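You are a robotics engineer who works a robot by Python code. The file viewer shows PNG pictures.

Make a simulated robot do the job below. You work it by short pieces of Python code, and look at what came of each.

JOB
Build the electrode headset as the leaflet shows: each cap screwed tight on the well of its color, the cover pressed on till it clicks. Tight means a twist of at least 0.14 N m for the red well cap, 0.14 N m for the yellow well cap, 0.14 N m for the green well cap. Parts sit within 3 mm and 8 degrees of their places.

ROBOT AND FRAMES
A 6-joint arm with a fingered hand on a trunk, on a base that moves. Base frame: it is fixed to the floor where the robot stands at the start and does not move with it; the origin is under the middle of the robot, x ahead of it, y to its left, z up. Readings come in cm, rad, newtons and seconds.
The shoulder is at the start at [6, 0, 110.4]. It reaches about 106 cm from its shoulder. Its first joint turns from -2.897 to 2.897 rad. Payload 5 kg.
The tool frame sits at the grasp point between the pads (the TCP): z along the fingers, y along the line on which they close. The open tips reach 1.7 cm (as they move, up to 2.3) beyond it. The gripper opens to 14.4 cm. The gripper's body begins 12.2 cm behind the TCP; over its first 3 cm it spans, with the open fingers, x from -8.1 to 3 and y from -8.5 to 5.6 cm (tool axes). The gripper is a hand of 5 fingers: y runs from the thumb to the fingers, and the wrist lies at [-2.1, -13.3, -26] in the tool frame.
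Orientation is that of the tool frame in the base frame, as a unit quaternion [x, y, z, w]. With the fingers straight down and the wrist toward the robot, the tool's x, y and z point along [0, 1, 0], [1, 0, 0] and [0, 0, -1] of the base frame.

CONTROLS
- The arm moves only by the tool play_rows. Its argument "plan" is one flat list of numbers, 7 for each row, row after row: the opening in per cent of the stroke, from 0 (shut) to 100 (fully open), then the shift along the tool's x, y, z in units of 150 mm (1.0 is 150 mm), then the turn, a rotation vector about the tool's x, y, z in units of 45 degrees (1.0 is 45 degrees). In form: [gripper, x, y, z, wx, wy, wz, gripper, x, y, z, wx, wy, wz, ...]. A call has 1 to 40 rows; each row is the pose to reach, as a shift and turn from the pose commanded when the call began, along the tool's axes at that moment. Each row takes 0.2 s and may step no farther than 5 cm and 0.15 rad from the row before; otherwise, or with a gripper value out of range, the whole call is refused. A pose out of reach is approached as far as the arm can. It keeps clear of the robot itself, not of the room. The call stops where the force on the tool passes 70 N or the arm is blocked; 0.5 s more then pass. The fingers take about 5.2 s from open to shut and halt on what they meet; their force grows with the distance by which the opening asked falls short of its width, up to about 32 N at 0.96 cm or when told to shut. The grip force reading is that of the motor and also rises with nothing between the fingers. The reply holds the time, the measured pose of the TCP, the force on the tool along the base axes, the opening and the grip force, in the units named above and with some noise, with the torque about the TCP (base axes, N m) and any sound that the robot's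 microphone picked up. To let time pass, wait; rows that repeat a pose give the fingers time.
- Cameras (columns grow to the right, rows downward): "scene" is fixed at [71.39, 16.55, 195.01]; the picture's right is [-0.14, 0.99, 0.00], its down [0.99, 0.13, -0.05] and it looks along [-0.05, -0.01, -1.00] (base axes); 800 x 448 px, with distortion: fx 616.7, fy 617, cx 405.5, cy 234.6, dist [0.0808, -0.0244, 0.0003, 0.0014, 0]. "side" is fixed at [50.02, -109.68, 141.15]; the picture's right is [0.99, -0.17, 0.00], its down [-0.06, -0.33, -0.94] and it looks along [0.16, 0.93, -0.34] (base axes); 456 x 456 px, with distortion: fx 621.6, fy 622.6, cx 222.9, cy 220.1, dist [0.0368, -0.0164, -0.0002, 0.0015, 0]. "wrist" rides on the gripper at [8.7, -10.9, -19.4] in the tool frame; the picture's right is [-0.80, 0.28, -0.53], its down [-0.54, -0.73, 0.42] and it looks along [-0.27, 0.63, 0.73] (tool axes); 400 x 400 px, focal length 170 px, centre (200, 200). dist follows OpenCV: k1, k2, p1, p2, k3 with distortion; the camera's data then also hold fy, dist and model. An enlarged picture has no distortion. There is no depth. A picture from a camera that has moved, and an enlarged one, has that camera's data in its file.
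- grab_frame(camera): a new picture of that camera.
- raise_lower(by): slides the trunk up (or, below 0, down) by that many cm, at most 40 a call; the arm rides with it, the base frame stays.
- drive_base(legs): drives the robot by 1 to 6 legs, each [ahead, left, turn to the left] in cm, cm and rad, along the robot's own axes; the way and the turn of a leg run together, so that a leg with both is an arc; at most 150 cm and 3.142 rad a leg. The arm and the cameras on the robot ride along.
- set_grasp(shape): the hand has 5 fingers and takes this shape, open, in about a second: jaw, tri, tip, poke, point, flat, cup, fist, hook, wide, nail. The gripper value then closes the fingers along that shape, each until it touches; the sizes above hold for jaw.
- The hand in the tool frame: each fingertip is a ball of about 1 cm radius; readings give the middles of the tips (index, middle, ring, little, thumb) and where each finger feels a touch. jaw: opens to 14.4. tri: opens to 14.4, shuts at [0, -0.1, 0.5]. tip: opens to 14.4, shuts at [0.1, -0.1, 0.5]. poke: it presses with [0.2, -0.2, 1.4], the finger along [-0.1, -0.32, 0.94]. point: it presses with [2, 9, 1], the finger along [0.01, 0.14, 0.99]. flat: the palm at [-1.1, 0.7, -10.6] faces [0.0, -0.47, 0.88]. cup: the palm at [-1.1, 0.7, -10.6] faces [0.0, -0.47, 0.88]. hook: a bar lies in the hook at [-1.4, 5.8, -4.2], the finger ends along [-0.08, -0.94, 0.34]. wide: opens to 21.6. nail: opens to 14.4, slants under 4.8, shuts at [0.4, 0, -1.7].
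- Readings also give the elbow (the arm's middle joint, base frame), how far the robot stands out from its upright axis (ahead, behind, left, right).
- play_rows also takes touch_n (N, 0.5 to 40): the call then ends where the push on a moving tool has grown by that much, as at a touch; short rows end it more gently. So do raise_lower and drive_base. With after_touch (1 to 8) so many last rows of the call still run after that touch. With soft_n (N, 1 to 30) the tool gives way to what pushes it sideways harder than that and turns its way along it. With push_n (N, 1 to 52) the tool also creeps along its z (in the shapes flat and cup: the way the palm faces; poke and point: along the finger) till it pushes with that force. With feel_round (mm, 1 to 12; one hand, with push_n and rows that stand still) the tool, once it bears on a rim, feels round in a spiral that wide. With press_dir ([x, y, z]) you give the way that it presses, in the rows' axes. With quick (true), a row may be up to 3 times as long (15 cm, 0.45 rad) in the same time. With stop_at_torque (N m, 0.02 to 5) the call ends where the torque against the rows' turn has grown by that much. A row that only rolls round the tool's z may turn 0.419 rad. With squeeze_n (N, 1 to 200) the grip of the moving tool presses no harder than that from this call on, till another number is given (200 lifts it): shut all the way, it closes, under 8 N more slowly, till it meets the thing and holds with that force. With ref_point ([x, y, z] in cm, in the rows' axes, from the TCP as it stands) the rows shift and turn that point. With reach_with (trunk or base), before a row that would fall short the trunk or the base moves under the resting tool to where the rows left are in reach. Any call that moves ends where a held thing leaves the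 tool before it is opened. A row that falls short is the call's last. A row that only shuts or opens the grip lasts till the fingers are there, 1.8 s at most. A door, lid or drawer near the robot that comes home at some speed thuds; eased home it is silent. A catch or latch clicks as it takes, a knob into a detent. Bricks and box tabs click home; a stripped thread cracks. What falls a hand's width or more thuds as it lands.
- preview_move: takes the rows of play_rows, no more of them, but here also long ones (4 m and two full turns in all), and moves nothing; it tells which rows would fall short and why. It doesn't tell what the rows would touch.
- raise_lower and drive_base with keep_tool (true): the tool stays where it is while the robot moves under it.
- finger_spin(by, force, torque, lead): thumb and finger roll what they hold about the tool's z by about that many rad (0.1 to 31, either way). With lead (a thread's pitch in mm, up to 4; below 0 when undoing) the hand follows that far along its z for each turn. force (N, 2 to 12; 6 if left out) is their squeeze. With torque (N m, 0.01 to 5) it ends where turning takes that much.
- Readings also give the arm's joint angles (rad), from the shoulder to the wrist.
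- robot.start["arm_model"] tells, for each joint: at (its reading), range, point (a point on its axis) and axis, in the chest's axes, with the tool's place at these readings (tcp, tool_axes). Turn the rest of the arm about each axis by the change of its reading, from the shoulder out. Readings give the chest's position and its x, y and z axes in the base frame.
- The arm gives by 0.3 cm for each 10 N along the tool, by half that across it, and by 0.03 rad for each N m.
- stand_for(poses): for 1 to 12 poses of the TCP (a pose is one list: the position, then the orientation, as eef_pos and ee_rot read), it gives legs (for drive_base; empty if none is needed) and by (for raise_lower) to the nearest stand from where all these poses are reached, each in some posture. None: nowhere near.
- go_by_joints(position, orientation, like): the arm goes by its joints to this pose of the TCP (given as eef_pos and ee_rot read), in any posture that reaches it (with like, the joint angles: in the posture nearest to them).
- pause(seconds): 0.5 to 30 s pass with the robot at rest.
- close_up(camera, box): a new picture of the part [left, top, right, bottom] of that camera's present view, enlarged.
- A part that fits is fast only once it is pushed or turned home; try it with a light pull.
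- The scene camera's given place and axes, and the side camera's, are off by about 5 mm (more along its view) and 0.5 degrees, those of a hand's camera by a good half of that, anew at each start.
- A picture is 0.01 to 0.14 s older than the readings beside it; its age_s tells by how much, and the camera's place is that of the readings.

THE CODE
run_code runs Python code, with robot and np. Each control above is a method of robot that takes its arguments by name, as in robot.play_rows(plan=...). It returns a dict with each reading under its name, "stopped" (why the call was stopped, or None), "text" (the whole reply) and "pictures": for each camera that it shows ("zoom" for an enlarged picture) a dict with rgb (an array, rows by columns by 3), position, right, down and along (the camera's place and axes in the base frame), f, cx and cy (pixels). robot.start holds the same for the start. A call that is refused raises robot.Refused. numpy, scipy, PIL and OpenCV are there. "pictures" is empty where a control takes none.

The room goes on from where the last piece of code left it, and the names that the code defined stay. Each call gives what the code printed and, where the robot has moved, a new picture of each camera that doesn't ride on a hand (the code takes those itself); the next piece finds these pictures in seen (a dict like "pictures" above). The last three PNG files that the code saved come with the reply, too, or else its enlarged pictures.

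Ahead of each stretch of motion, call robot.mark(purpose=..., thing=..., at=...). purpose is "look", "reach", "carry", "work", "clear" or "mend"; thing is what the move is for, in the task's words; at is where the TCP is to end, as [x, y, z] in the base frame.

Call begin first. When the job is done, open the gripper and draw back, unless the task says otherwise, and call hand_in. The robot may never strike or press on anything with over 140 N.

Request:
begin()

```text
The code runs in /workdir/runs/start0.
clock: 0.0
eef_pos: [52.97, 9.73, 120.19]
ee_rot: [0.707, 0.707, -0.001, 0.0]
ft_force: [0.3, 0.5, -0.1]
wrist_torque: [0.01, -0.02, -0.02]
grip_width: 14.36
gripper_force: 0.1
shape: jaw
fingertips: [[0.92, 8.08, 0.49], [-1.66, 8.2, 0.57], [-3.82, 8.32, -0.01], [-6.08, 7.96, -2.55], [-0.04, -8.31, 0.28]]
joint angles: [-0.222, -0.302, 0.0, 1.946, -0.445, 1.018, 0.019]
elbow: [-0.52, -1.46, 145.6]
trunk travel left (down, up): [-51.3, 7.7]
robot x, y, heading: [0.18, -0.27, 0.003]
stands out: [63.7, 31.9, 31.9, 31.9]
chest position: [-0.02, 0.03, 110.42]
chest axes: [[1.0, 0.0, -0.0004], [0.0, 1.0, -0.0006], [0.0004, 0.0006, 1.0]]
at 0 s; pictures: scene, side
```

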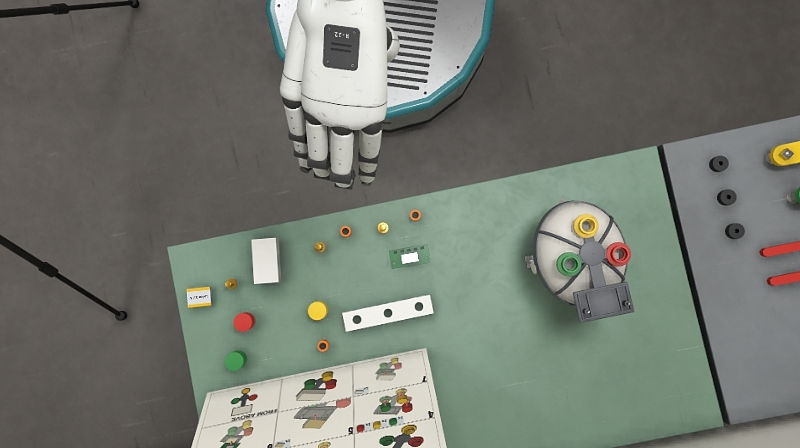

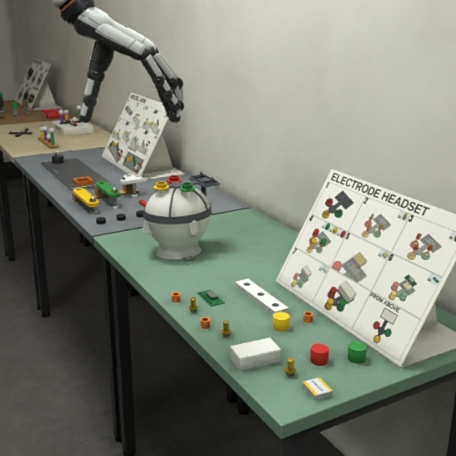

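```python
from PIL import Image
import cv2, json
def sv(p,name,rot=0,scale=1):
    im=Image.fromarray(np.asarray(p['rgb']).astype(np.uint8))
    if rot: im=im.rotate(rot,expand=True)
    if scale!=1: im=im.resize((int(im.width*scale),int(im.height*scale)),Image.LANCZOS)
    im.save(name)
print({k:(v if k!='pictures' else None) for k,v in robot.start.items()})
r=robot.close_up(camera='side',box=[270,160,456,370]); z=r['pictures']['zoom']; print(z['rgb'].shape,{k:v for k,v in z.items() if k!='rgb'})
sv(z,'a.png',scale=2)
r=robot.close_up(camera='scene',box=[185,335,455,448]); z=r['pictures']['zoom']; print(z['rgb'].shape)
sv(z,'b.png',180,scale=1.5)
r=robot.grab_frame(camera='wrist'); print(r['text']); sv(r['pictures']['wrist'],'c.png',scale=2)
```

```text
{'stopped': None, 'text': 'clock: 0.0\neef_pos: [52.97, 9.73, 120.19]\nee_rot: [0.707, 0.707, -0.001, 0.0]\nft_force: [0.3, 0.5, -0.1]\nwrist_torque: [0.01, -0.02, -0.02]\ngrip_width: 14.36\ngripper_force: 0.1\nshape: jaw\nfingertips: [[0.92, 8.08, 0.49], [-1.66, 8.2, 0.57], [-3.82, 8.32, -0.01], [-6.08, 7.96, -2.55], [-0.04, -8.31, 0.28]]\njoint angles: [-0.222, -0.302, 0.0, 1.946, -0.445, 1.018, 0.019]\nelbow: [-0.52, -1.46, 145.6]\ntrunk travel left (down, up): [-51.3, 7.7]\nrobot x, y, heading: [0.18, -0.27, 0.003]\nstands out: [63.7, 31.9, 31.9, 31.9]\nchest position: [-0.02, 0.03, 110.42]\nchest axes: [[1.0, 0.0, -0.0004], [0.0, 1.0, -0.0006], [0.0004, 0.0006, 1.0]]', 'clock': 0.0, 'eef_pos': [52.97, 9.73, 120.19], 'ee_rot': [0.707, 0.707, -0.001, 0.0], 'ft_force': [0.3, 0.5, -0.1], 'wrist_torque': [0.01, -0.02, -0.02], 'grip_width': 14.36, 'gripper_force': 0.1, 'shape': 'jaw', 'fingertips': [[0.92, 8.08, 0.49], [-1.66, 8.2, 0.57], [-3.82, 8.32, -0.01], [-6.08, 7.96, -2.55], [-0.04, -8.31, 0.28]], 'joint angles':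 [-0.222, -0.302, 0.0, 1.946, -0.445, 1.018, 0.019], 'elbow': [-0.52, -1.46, 145.6], 'trunk travel left (down, up)': [-51.3, 7.7], 'robot x, y, heading': [0.18, -0.27, 0.003], 'stands out': [63.7, 31.9, 31.9, 31.9], 'chest position': [-0.02, 0.03, 110.42], 'chest axes': [[1.0, 0.0, -0.0004], [0.0, 1.0, -0.0006], [0.0004, 0.0006, 1.0]], 'pictures': None, 'arm_model': {'at': [-0.22166, -0.30142, 0.0, 1.94622, -0.44558, 1.017, 0.01885], 'range': [[-2.86234, 2.86234], [-1.46608, 2.05949], [0.0, 0.0], [0.03491, 2.56563], [-2.86234, 2.86234], [-2.86234, 2.86234], [-3.00197, 3.00197]], 'point': [[5.96, -0.05, -17.14], [5.96, -0.06, 0.03], [2.88, -0.76, 10.16], [-0.65, -1.57, 34.96], [12.4, 1.37, 37.9], [39.54, 7.49, 35.86], [43.76, 7.49, 30.27]], 'axis': [[0.0004, 0.0006, -1.0], [-0.2198, 0.9755, 0.0005], [0.0, 0.0, 0.0], [-0.2198, 0.9755, 0.0005], [0.9729, 0.2193, -0.0734], [0.2881, 0.8661, -0.4086], [0.6021, 0.0006, -0.7984]], 'slides': [False, False, False, False, False, False, False], 'tcp': [52.88, 9.64, 9.84], 'tool_axes': [[-0.0001, 1.0, 0.0007], [1.0, 0.0001, 0.0004], [0.0004, 0.0007, -1.0]]}}
(456, 456, 3) {'position': array([  50.02, -109.68,  141.15]), 'right': array([ 0.9855, -0.1699,  0.    ]), 'down': array([-0.0572, -0.3318, -0.9416]), 'along': array([ 0.16  ,  0.9279, -0.3367]), 'f': 1354.4, 'cx': -56.8, 'cy': 130.6, 'age_s': 0.103}
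(448, 800, 3)
taken
at 0 s; pictures: a.png, b.png, c.png
```

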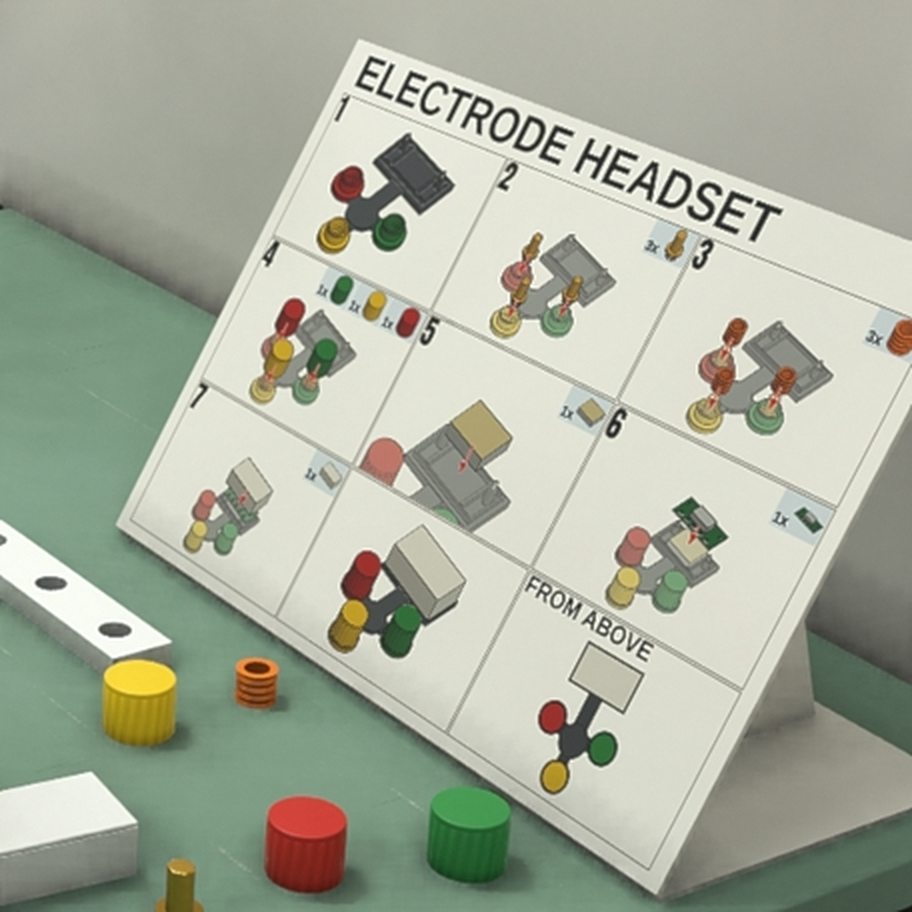

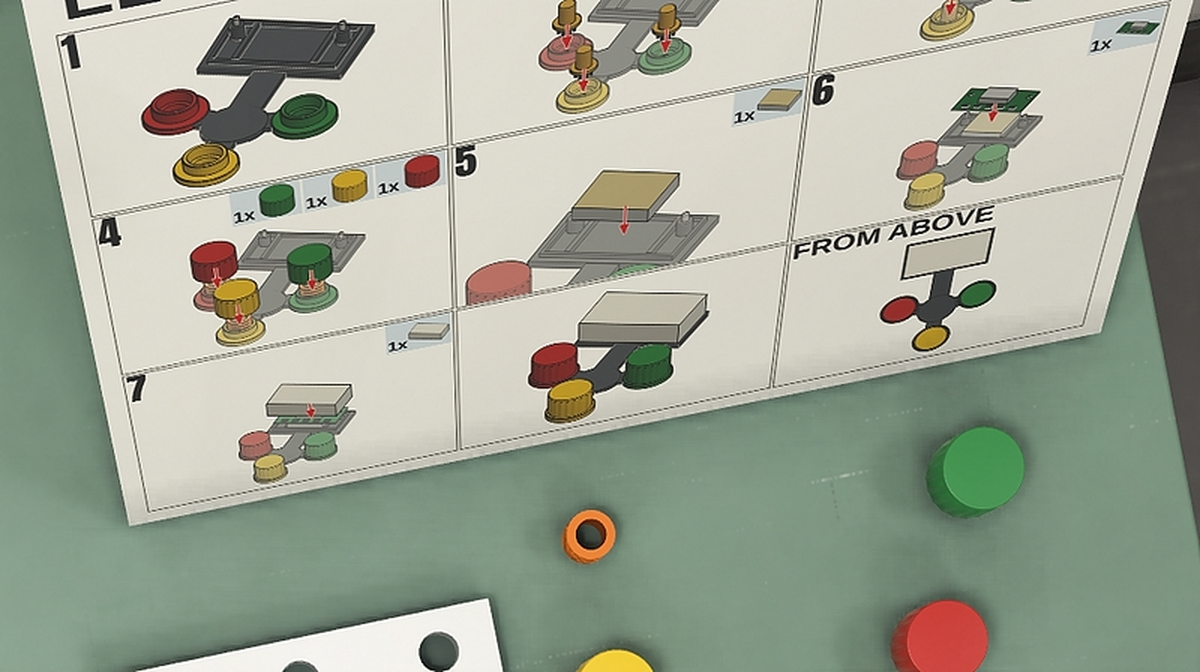

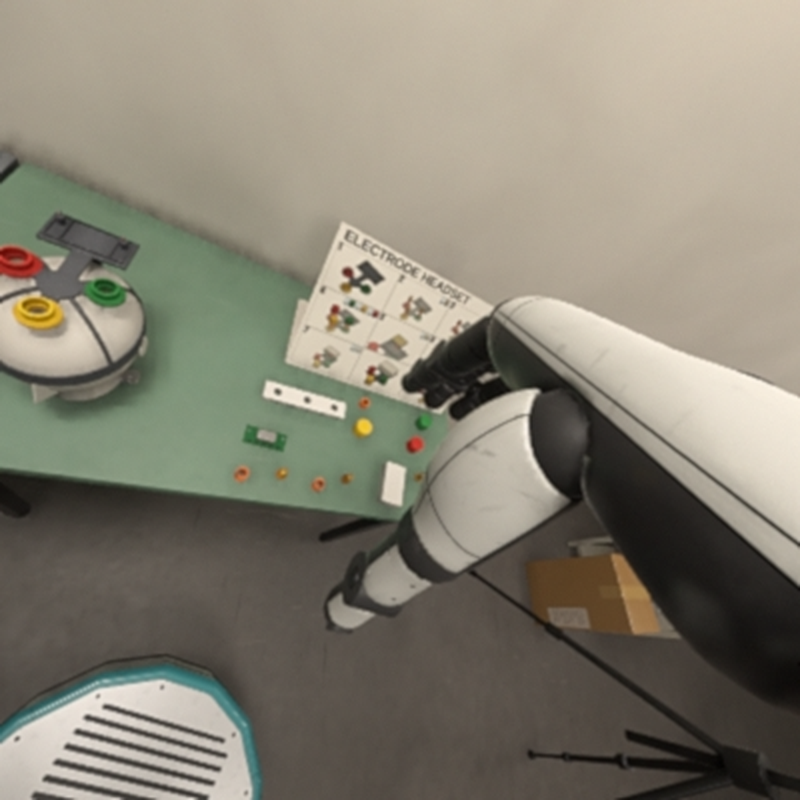

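```python
def cu(cam,box):
    return robot.close_up(camera=cam,box=[float(b) for b in box])['pictures']['zoom']
def mont(ps,name,cols=2,scale=1):
    ims=[np.asarray(p['rgb'] if isinstance(p,dict) else p).astype(np.uint8) for p in ps]
    h=max(i.shape[0] for i in ims); w=max(i.shape[1] for i in ims)
    rows=(len(ims)+cols-1)//cols
    M=np.zeros((rows*h,cols*w,3),np.uint8)
    for k,i in enumerate(ims):
        M[(k//cols)*h:(k//cols)*h+i.shape[0],(k%cols)*w:(k%cols)*w+i.shape[1]]=i
    sv({'rgb':M},name,scale=scale)
def bx(u,v,s=76,asp=1): return [u-s*asp/2,v-s/2,u+s*asp/2,v+s/2]
mont([cu('side',bx(u,v,60)) for u,v in [(338,205),(378,225),(424,245),(322,240)]],'a.png',scale=1.3)
mont([cu('side',bx(u,v,60)) for u,v in [(355,262),(405,285),(303,278),(340,297)]],'b.png',scale=1.3)
mont([cu('side',bx(u,v,76)) for u,v in [(200,305),(250,345),(305,375),(290,310)]],'c.png',scale=1.3)
```

```text
at 0 s; pictures: a.png, b.png, c.png
```

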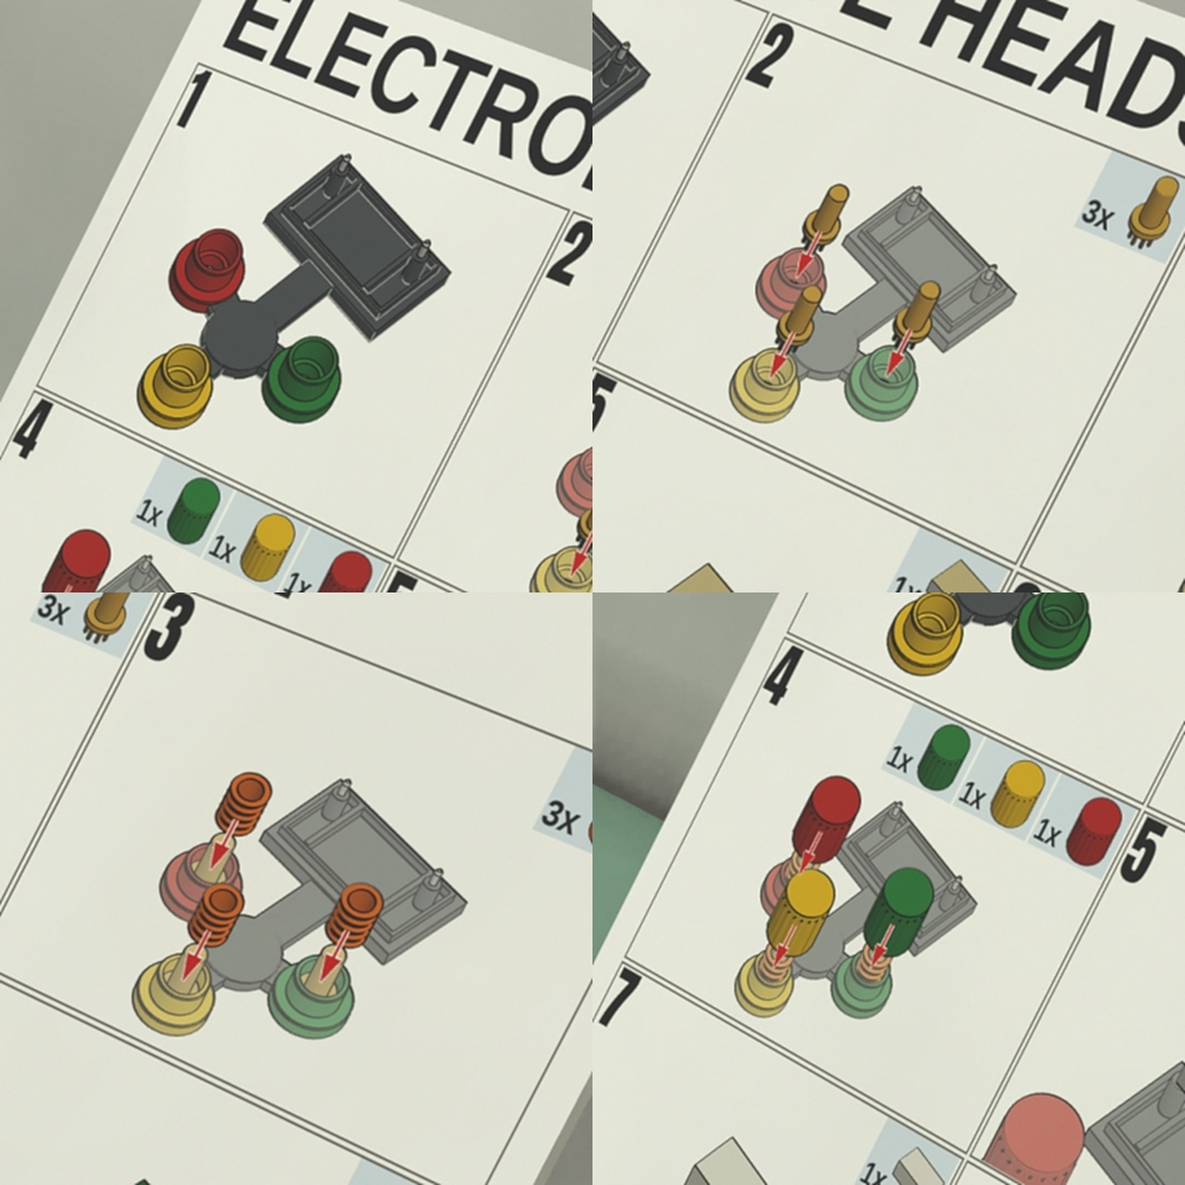

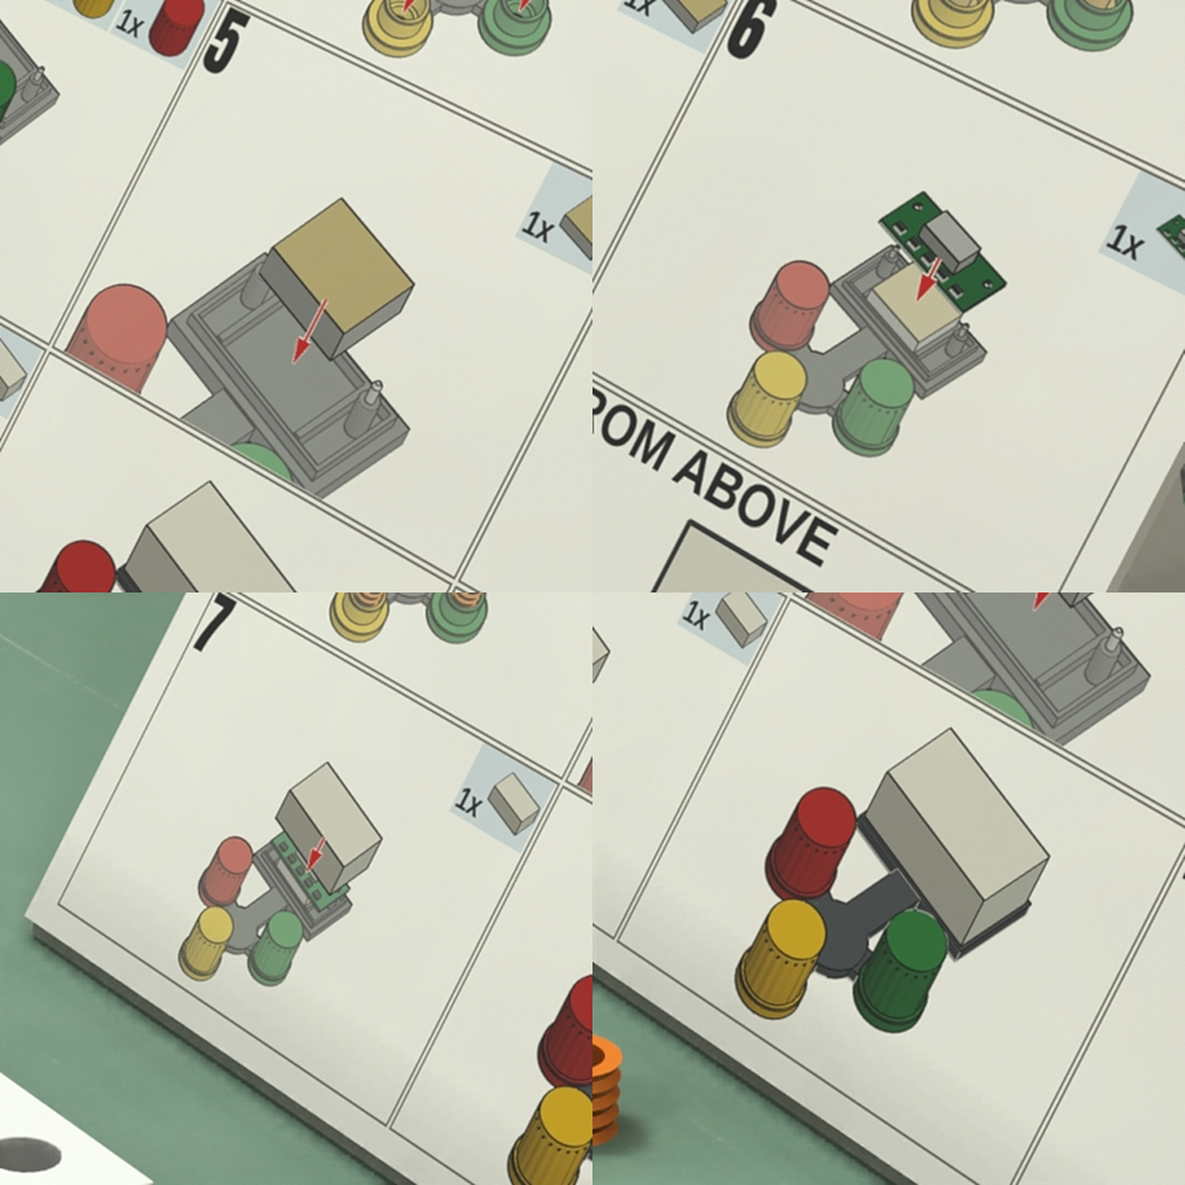

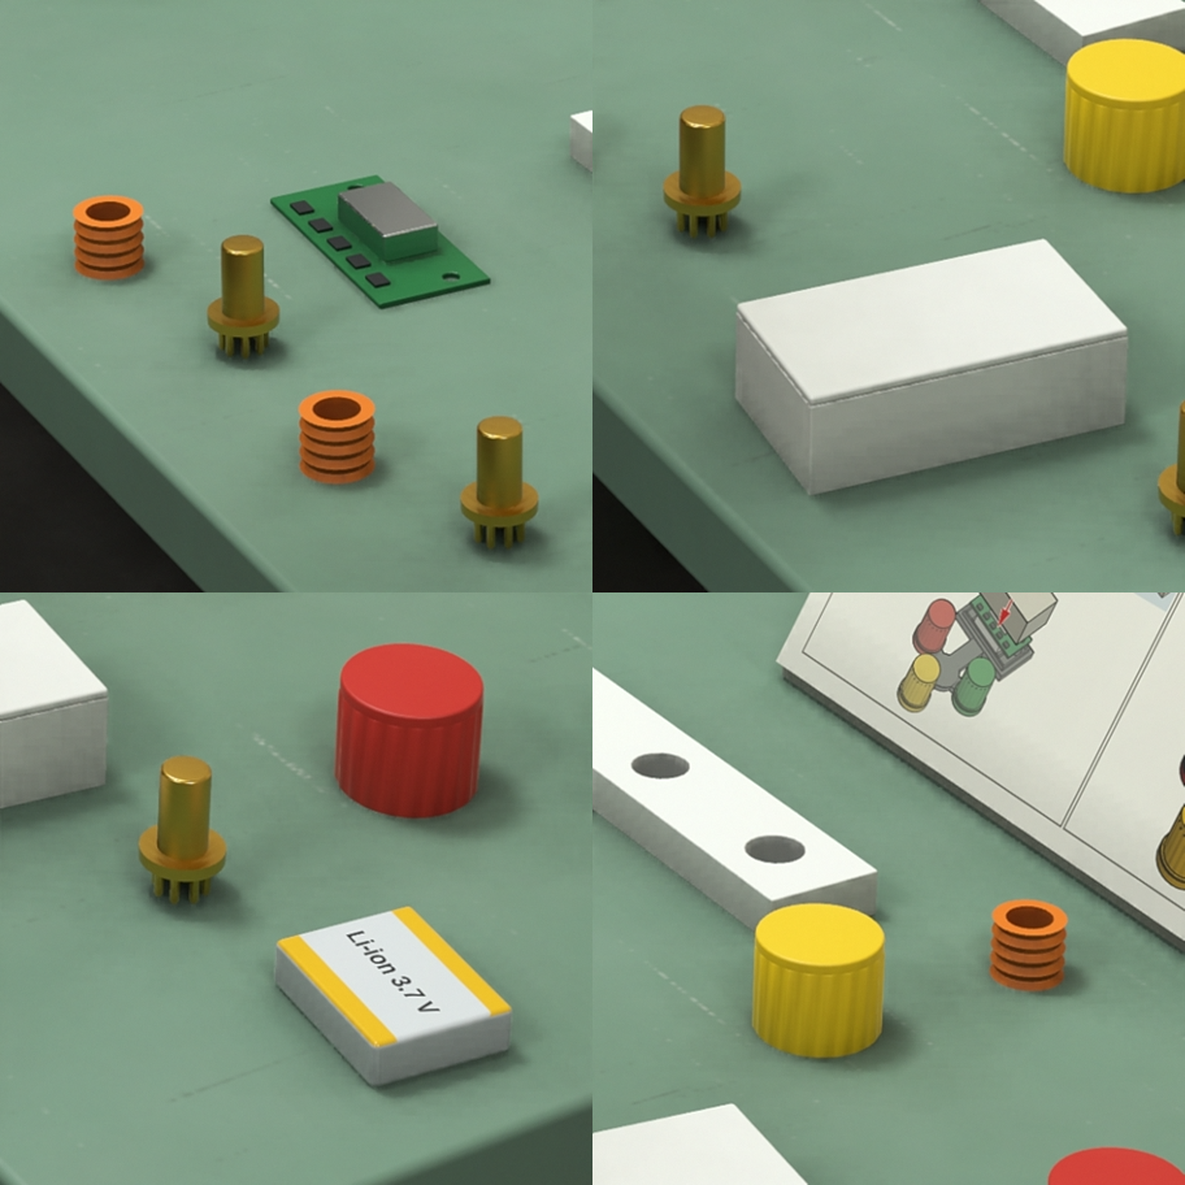

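```python
asp=800/448
Z={}
Z['h_sc']=cu('scene',bx(592,265,130,asp)); sv(Z['h_sc'],'a.png',scale=2)
Z['h_si']=cu('side',bx(185,192,80)); sv(Z['h_si'],'b.png',scale=2.5)
Z['h_si2']=cu('side',bx(180,215,110)); 
Z['h_w']=cu('wrist',bx(45,145,90)); mont([Z['h_si2'],Z['h_w']],'c.png',scale=1.7)
for k in Z: print(k,{a:b for a,b in Z[k].items() if a!='rgb'})
```

```text
h_sc {'position': array([ 71.39,  16.55, 195.01]), 'right': array([-0.135 ,  0.9908,  0.    ]), 'down': array([ 0.9896,  0.1349, -0.0495]), 'along': array([-0.049 , -0.0067, -0.9988]), 'f': 2132.5, 'cx': -234.5, 'cy': 119.3, 'age_s': 0.116}
h_si {'position': array([  50.02, -109.68,  141.15]), 'right': array([ 0.9855, -0.1699,  0.    ]), 'down': array([-0.0572, -0.3318, -0.9416]), 'along': array([ 0.16  ,  0.9279, -0.3367]), 'f': 3545.3, 'cx': 444.1, 'cy': 387.8, 'age_s': 0.103}
h_si2 {'position': array([  50.02, -109.68,  141.15]), 'right': array([ 0.9855, -0.1699,  0.    ]), 'down': array([-0.0572, -0.3318, -0.9416]), 'along': array([ 0.16  ,  0.9279, -0.3367]), 'f': 2578.2, 'cx': 405.7, 'cy': 249.0, 'age_s': 0.103}
h_w {'position': array([ 41.95,  18.39, 139.36]), 'right': array([ 0.285 , -0.7953,  0.5351]), 'down': array([-0.7253, -0.5438, -0.4221]), 'along': array([ 0.6267, -0.2678, -0.7318]), 'f': 753.3, 'cx': 888.9, 'cy': 444.4, 'age_s': 0.107}
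at 0 s; pictures: a.png, b.png, c.png
```

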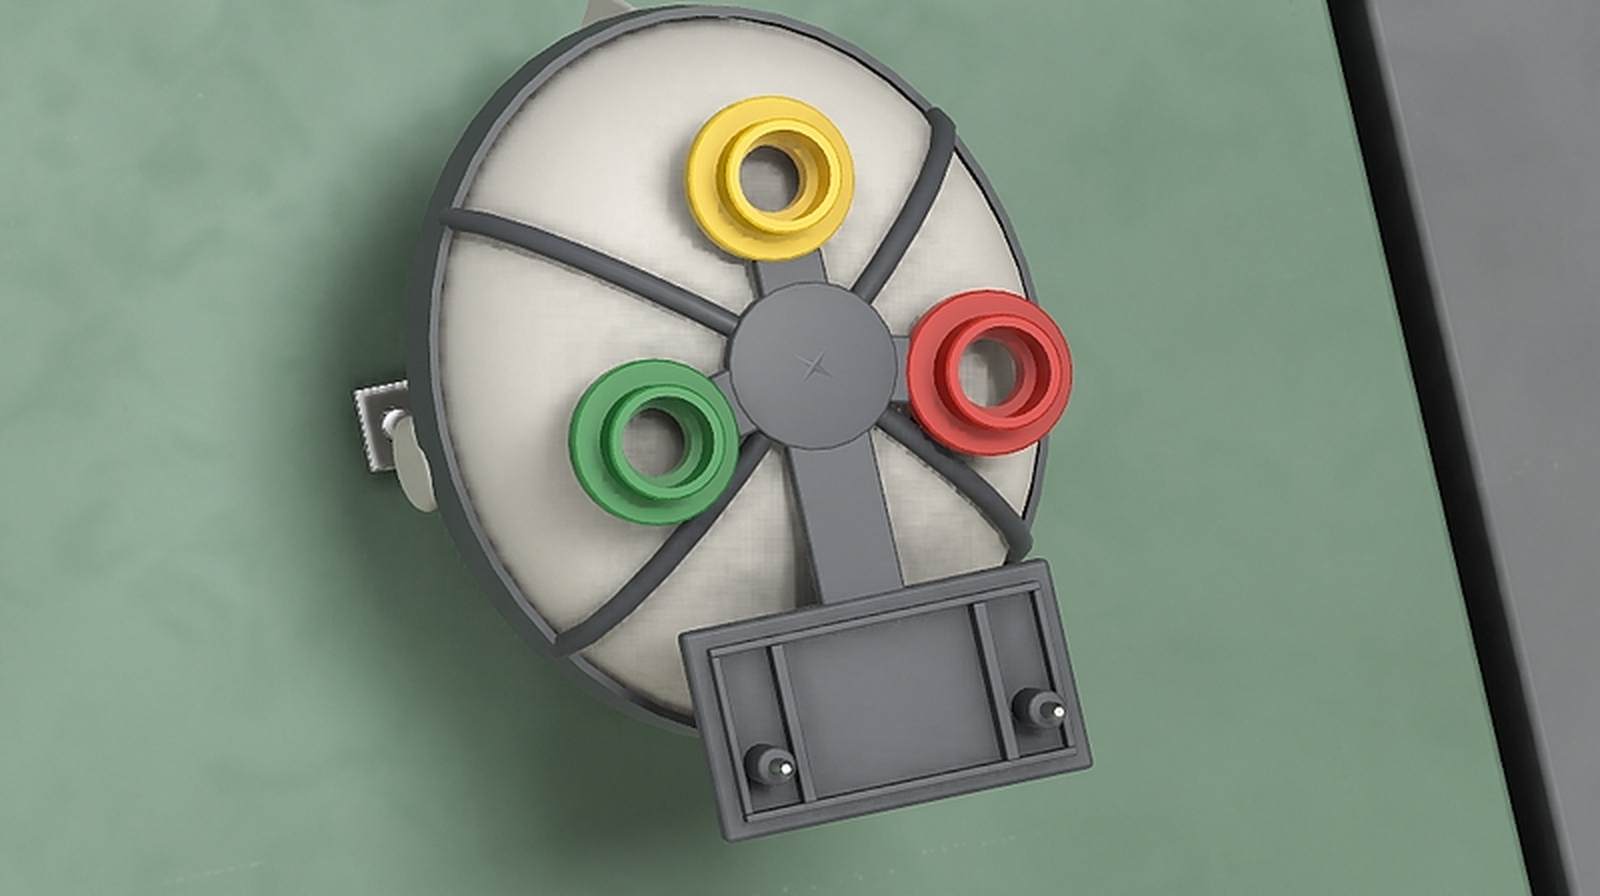

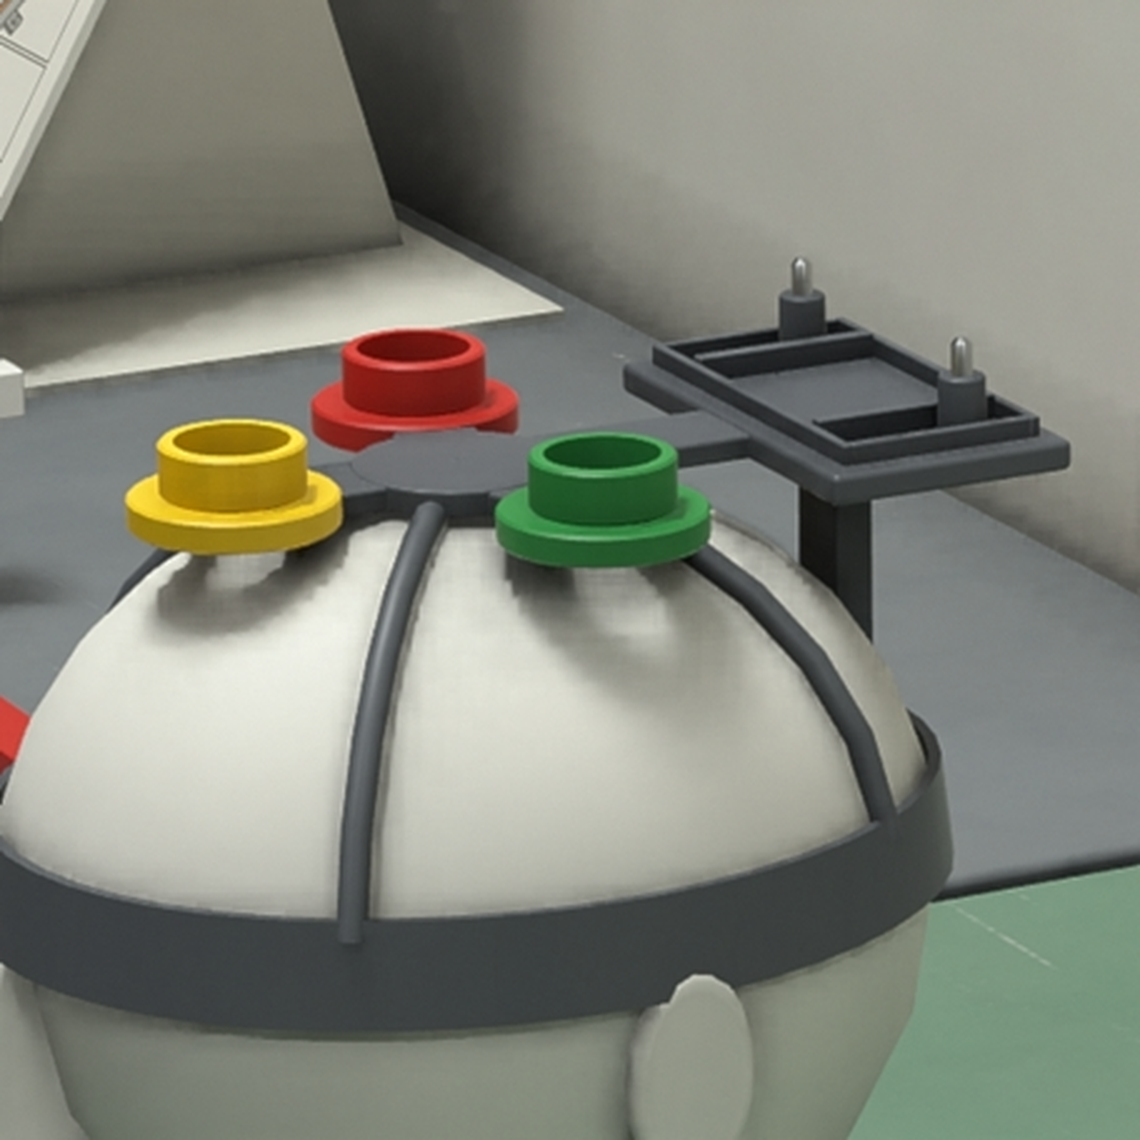

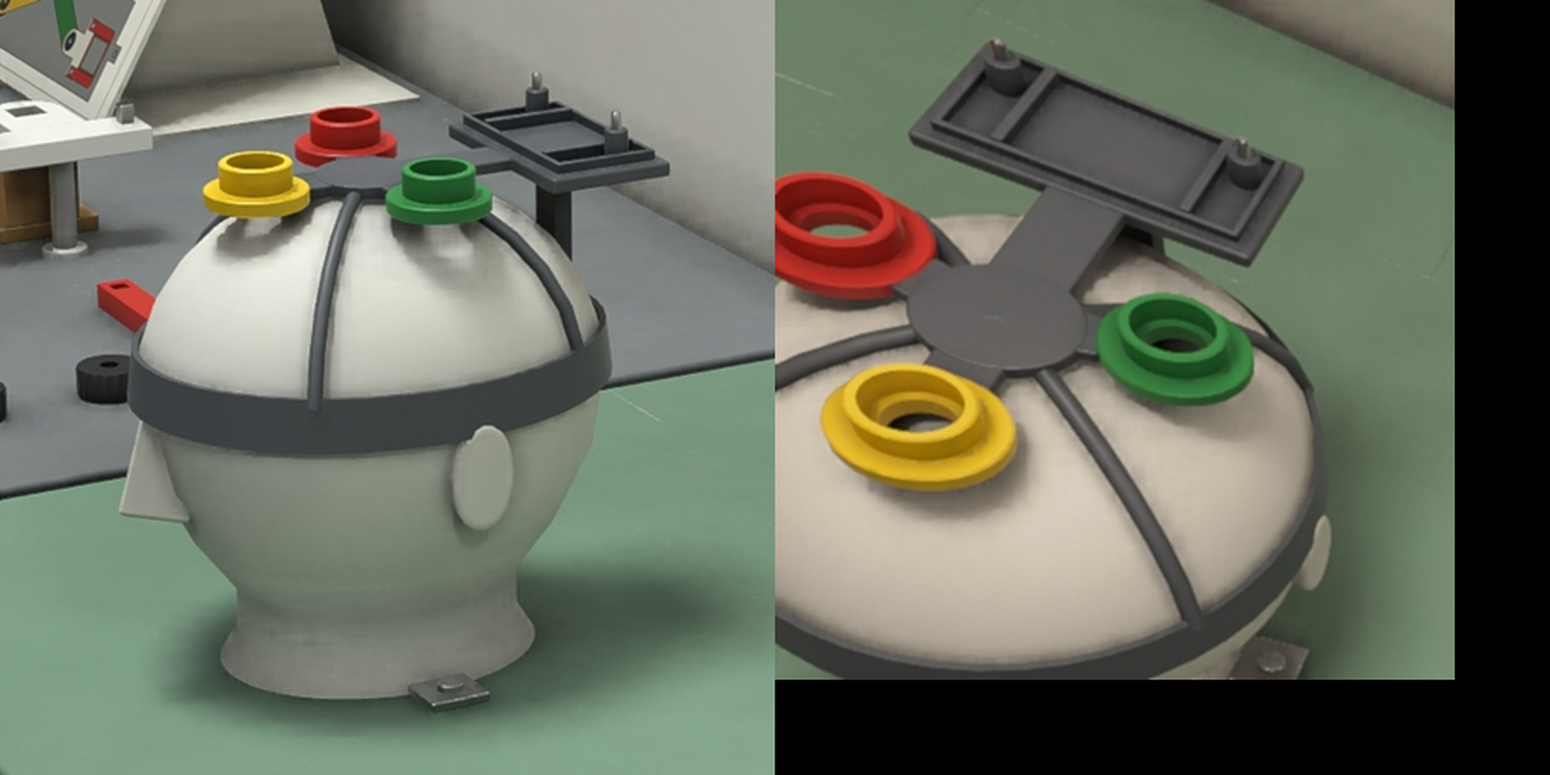

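```python
Z['s1']=cu('scene',bx(372,238,75,asp)); sv(Z['s1'],'a.png',scale=2)
Z['s2']=cu('scene',bx(240,273,80,asp)); sv(Z['s2'],'b.png',scale=2)
Z['s3']=cu('scene',bx(285,336,80,asp)); sv(Z['s3'],'c.png',scale=2)
for k in ['s1','s2','s3']: print(k,{a:b for a,b in Z[k].items() if a in('f','cx','cy')})
```

```text
s1 {'f': 3684.7, 'cx': 599.7, 'cy': 203.7}
s2 {'f': 3466.4, 'cx': 1323.3, 'cy': 8.8}
s3 {'f': 3462.8, 'cx': 1072.4, 'cy': -341.9}
at 0 s; pictures: a.png, b.png, c.png
```

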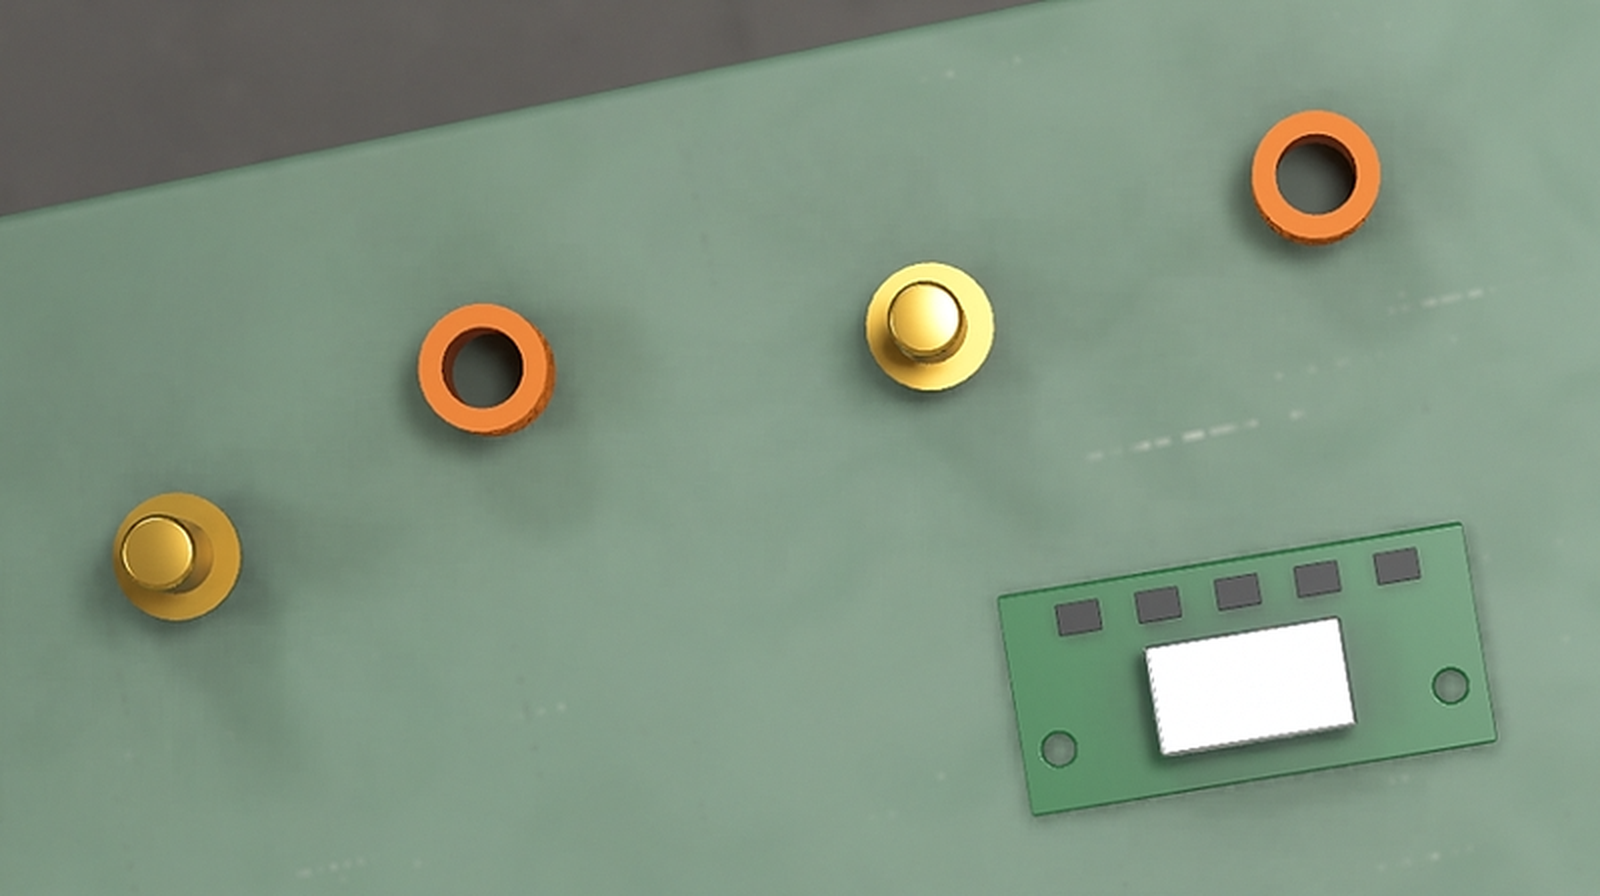

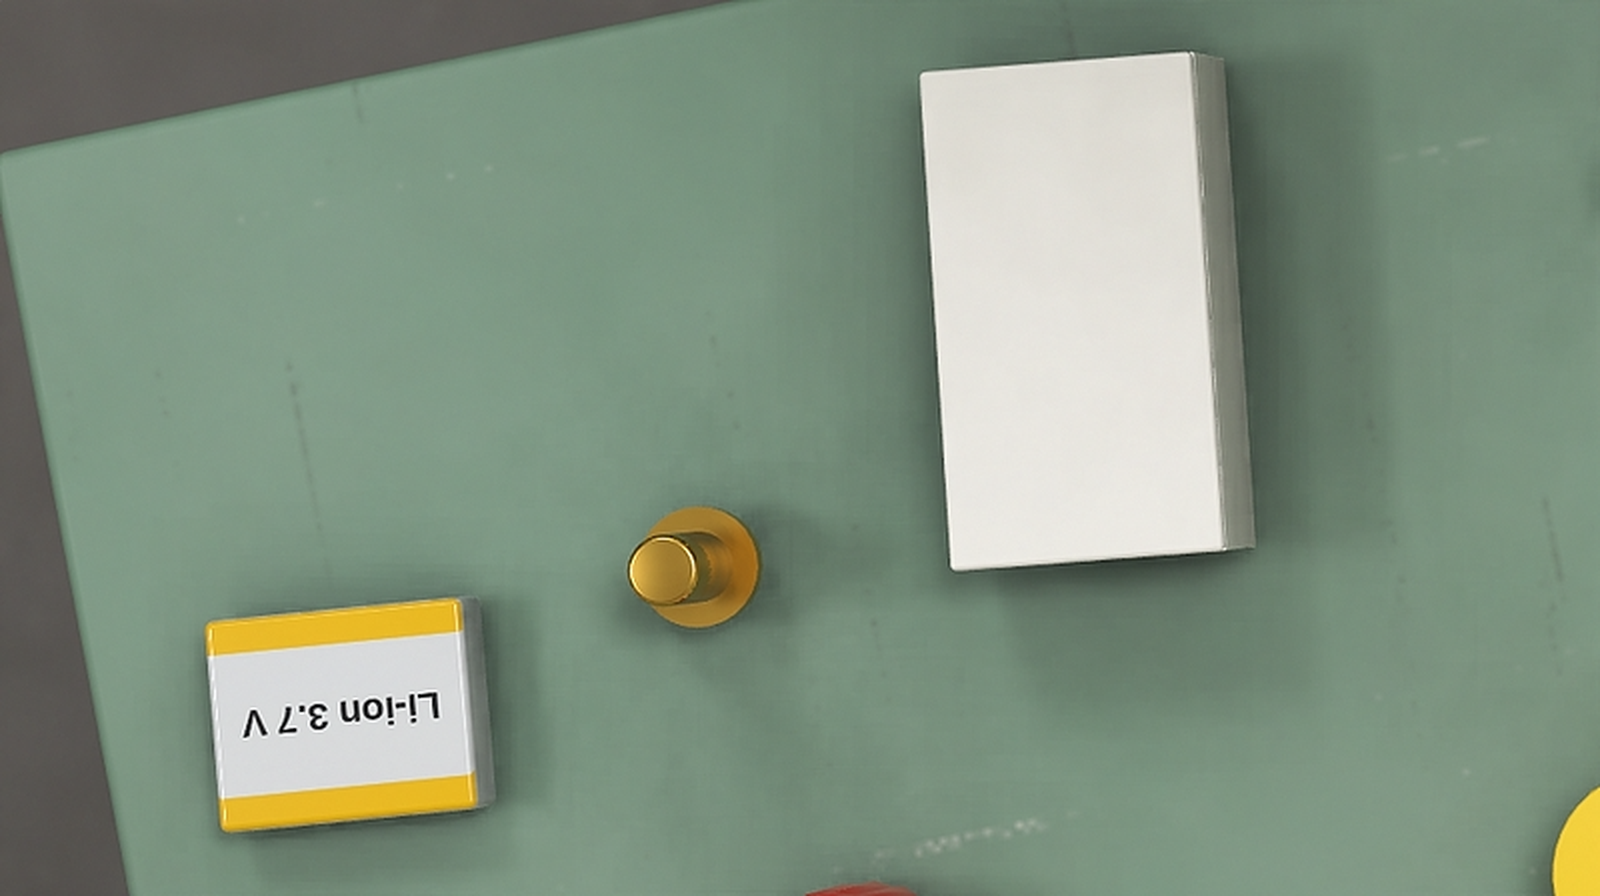

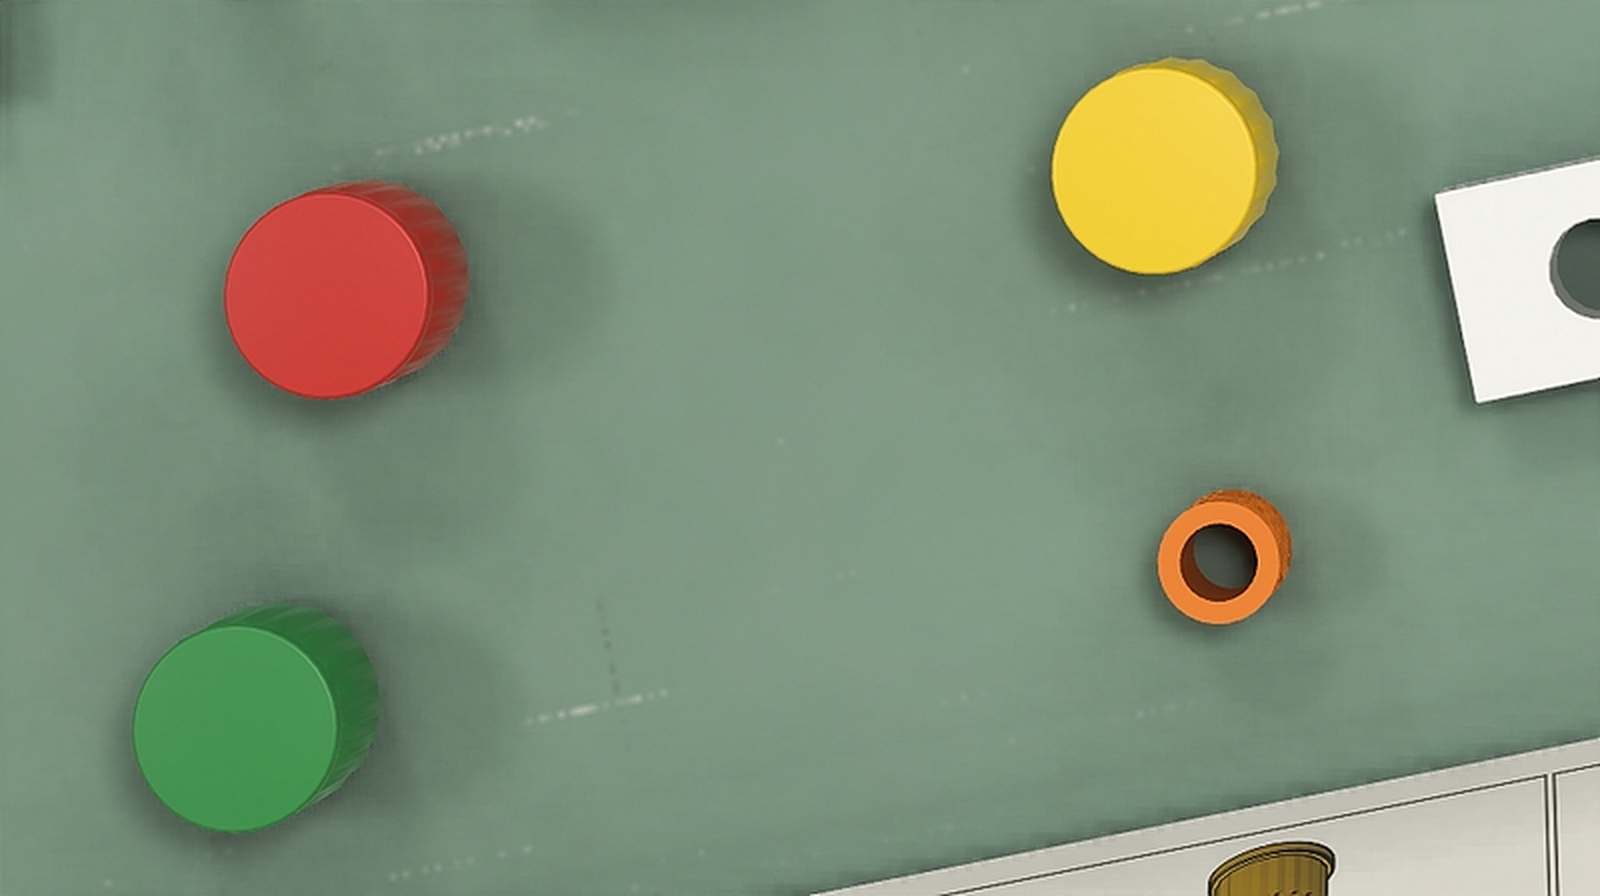

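```python
from scipy.spatial.transform import Rotation as Rot
from scipy.optimize import least_squares
np.set_printoptions(precision=3,suppress=True,linewidth=160)
for i,(u,v) in enumerate([(200,305),(250,345),(305,375),(290,310),(345,350)]): Z['d%d'%i]=cu('side',bx(u,v,76))
def camR(p):
    R=np.array([p['right'],p['down'],p['along']],float).T
    U,S,Vt=np.linalg.svd(R); return U@Vt
def nrm(p,u,v): return np.array([(u-p['cx'])/p['f'],(v-p['cy'])/p['f']])
def ray(p,u,v):
    d=camR(p)@np.r_[nrm(p,u,v),1]; return np.array(p['position'],float),d/np.linalg.norm(d)
def tri(rays):
    A=np.zeros((3,3));b=np.zeros(3)
    for o,d in rays:
        M=np.eye(3)-np.outer(d,d);A+=M;b+=M@o
    x=np.linalg.solve(A,b)
    return x,[np.linalg.norm(np.cross(x-o,d)) for o,d in rays]
def S(k,u,v,s): return (k,u/s,v/s)
def D(i,u,v): return ('d%d'%i,u/1.3-456*(i%2),v/1.3-456*(i//2))
F={
'spA':[S('s1',1316,174,2),D(0,108.5,211)],
'elA':[S('s1',925,316,2),D(0,242,243)],
'spB':[S('s1',482,368,2),D(0,337,408)],
'elB':[S('s1',157,551,2),D(0,499,426)],
'spC':[S('s3',1219,562,2),D(3,1030,917)],
'elC':[S('s2',662,570,2),D(2,186,768)],
'capR':[S('s3',326,296,2),D(2,412,681)],
'capY':[S('s3',1154,171,2),D(3,820,935)],
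'b1':[S('s1',1462,522,2),D(0,271,197)],
'b2':[S('s1',1497,740,2),D(0,377,176)],
'b3':[S('s1',1033,815,2),D(0,490,280)],
'b4':[S('s1',998,597,2),D(0,382,304)],
'bh':[S('s1',1058,749,2),D(0,451,276)],
'sh1':[S('s1',1339,617,2),D(0,339,191)],
'sh2':[S('s1',1356,723,2),D(0,391,181)],
'sh3':[S('s1',1163,755,2),D(0,437,224)],
'sh4':[S('s1',1145,648,2),D(0,386,236)],
'c1':[S('s2',1193,52,2),D(1,737,304)],
'c2':[S('s2',1224,550,2),D(1,1046,239)],
'c3':[S('s2',951,571,2),D(1,1127,329)],
'c4':[S('s2',920,72,2),D(1,808,400)],
't1':[S('s2',461,598,2),D(2,277,941)],
't2':[S('s2',478,807,2),D(2,409,907)],
't3':[S('s2',222,832,2),D(2,511,1010)],
't4':[S('s2',205,622,2),D(2,378,1047)],
'wY':[S('h_sc',783,176,2),S('h_si',232,438,2.5)],
'wR':[S('h_sc',1004,371,2),S('h_si',414,346,2.5)],
'wG':[S('h_sc',666,441,2),S('h_si',603,451,2.5)],
'pin1':[S('h_sc',785,769,2),S('h_si',961,340,2.5)],
'pin2':[S('h_sc',1058,712,2),S('h_si',801,259,2.5)],
'r1':[S('h_sc',708,650,2),S('h_si',841,446,2.5)],
'r2':[S('h_sc',744,822,2),S('h_si',1040,418,2.5)],
'r3':[S('h_sc',1076,752,2),S('h_si',842,318,2.5)],
'r4':[S('h_sc',1039,582,2),S('h_si',652,345,2.5)],
}
P={}
for k,o in F.items():
    x,e=tri([ray(Z[a],u,v) for a,u,v in o]); P[k]=x; print(k,x,np.round(e[0],2))
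for a,b in [('b1','b2'),('b2','b3'),('sh1','sh2'),('sh2','sh3'),('c1','c2'),('c2','c3'),('t1','t2'),('t2','t3'),('pin1','pin2'),('r1','r2'),('r2','r3')]:
    d=P[b]-P[a];print(a,b,np.linalg.norm(d).round(2),np.degrees(np.arctan2(d[1],d[0])).round(1))
Z['w0a']=cu('wrist',bx(145,228,66)); Z['w0b']=cu('wrist',bx(190,222,66)); Z['w0c']=cu('wrist',bx(36,135,72))
sv(Z['w0a'],'a.png',scale=2.5);sv(Z['w0b'],'b.png',scale=2.5);sv(Z['w0c'],'c.png',scale=2.5)
for k in ['w0a','w0b','w0c']: print(k,{a:b for a,b in Z[k].items() if a!='rgb'})
```

```text
spA [61.405 17.142 78.016] 0.31
elA [64.59  11.358 79.6  ] 0.3
spB [66.261  4.425 78.008] 0.31
elB [69.861 -0.05  79.574] 0.3
spC [88.154  3.29  78.02 ] 0.31
elC [ 78.988 -15.569  79.554] 0.29
capR [ 85.671 -11.945  79.021] 0.31
capY [81.742  1.413 79.048] 0.32
b1 [66.537 20.234 76.541] 0.3
b2 [69.915 21.267 76.464] 0.32
b3 [72.114 14.045 76.441] 0.32
b4 [68.759 13.003 76.493] 0.28
bh [71.012 14.3   76.535] 0.32
sh1 [68.34  18.466 77.451] 0.3
sh2 [69.975 18.964 77.404] 0.3
sh3 [70.882 15.987 77.381] 0.32
sh4 [69.263 15.465 77.387] 0.28
c1 [69.262 -8.241 78.91 ] 0.3
c2 [77.425 -6.503 78.913] 0.3
c3 [ 78.36  -10.957  78.924] 0.33
c4 [ 70.174 -12.719  78.898] 0.33
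t1 [ 80.083 -19.483  77.353] 0.28
t2 [ 83.496 -18.661  77.33 ] 0.31
t3 [ 84.484 -22.871  77.341] 0.32
t4 [ 81.087 -23.713  77.357] 0.26
wY [60.858 44.505 96.305] 0.33
wR [64.675 50.118 96.302] 0.31
wG [67.339 42.562 96.318] 0.31
pin1 [74.406 45.962 97.126] 0.33
pin2 [72.272 51.977 97.156] 0.34
r1 [71.945 44.292 95.694] 0.36
r2 [75.807 45.604 95.671] 0.32
r3 [73.173 53.033 95.668] 0.32
r4 [69.365 51.724 95.665] 0.34
b1 b2 3.53 17.0
b2 b3 7.55 -73.1
sh1 sh2 1.71 16.9
sh2 sh3 3.11 -73.0
c1 c2 8.35 12.0
c2 c3 4.55 -78.1
t1 t2 3.51 13.5
t2 t3 4.32 -76.8
pin1 pin2 6.38 109.5
r1 r2 4.08 18.8
r2 r3 7.88 109.5
w0a {'position': array([ 41.95,  18.39, 139.36]), 'right': array([ 0.285, -0.795,  0.535]), 'down': array([-0.725, -0.544, -0.422]), 'along': array([ 0.627, -0.268, -0.732]), 'f': 1027.3, 'cx': 533.3, 'cy': 30.3, 'age_s': 0.107}
w0b {'position': array([ 41.95,  18.39, 139.36]), 'right': array([ 0.285, -0.795,  0.535]), 'down': array([-0.725, -0.544, -0.422]), 'along': array([ 0.627, -0.268, -0.732]), 'f': 1027.3, 'cx': 260.6, 'cy': 66.7, 'age_s': 0.107}
w0c {'position': array([ 41.95,  18.39, 139.36]), 'right': array([ 0.285, -0.795,  0.535]), 'down': array([-0.725, -0.544, -0.422]), 'along': array([ 0.627, -0.268, -0.732]), 'f': 941.7, 'cx': 1111.1, 'cy': 561.1, 'age_s': 0.107}
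at 0 s; pictures: a.png, b.png, c.png
```

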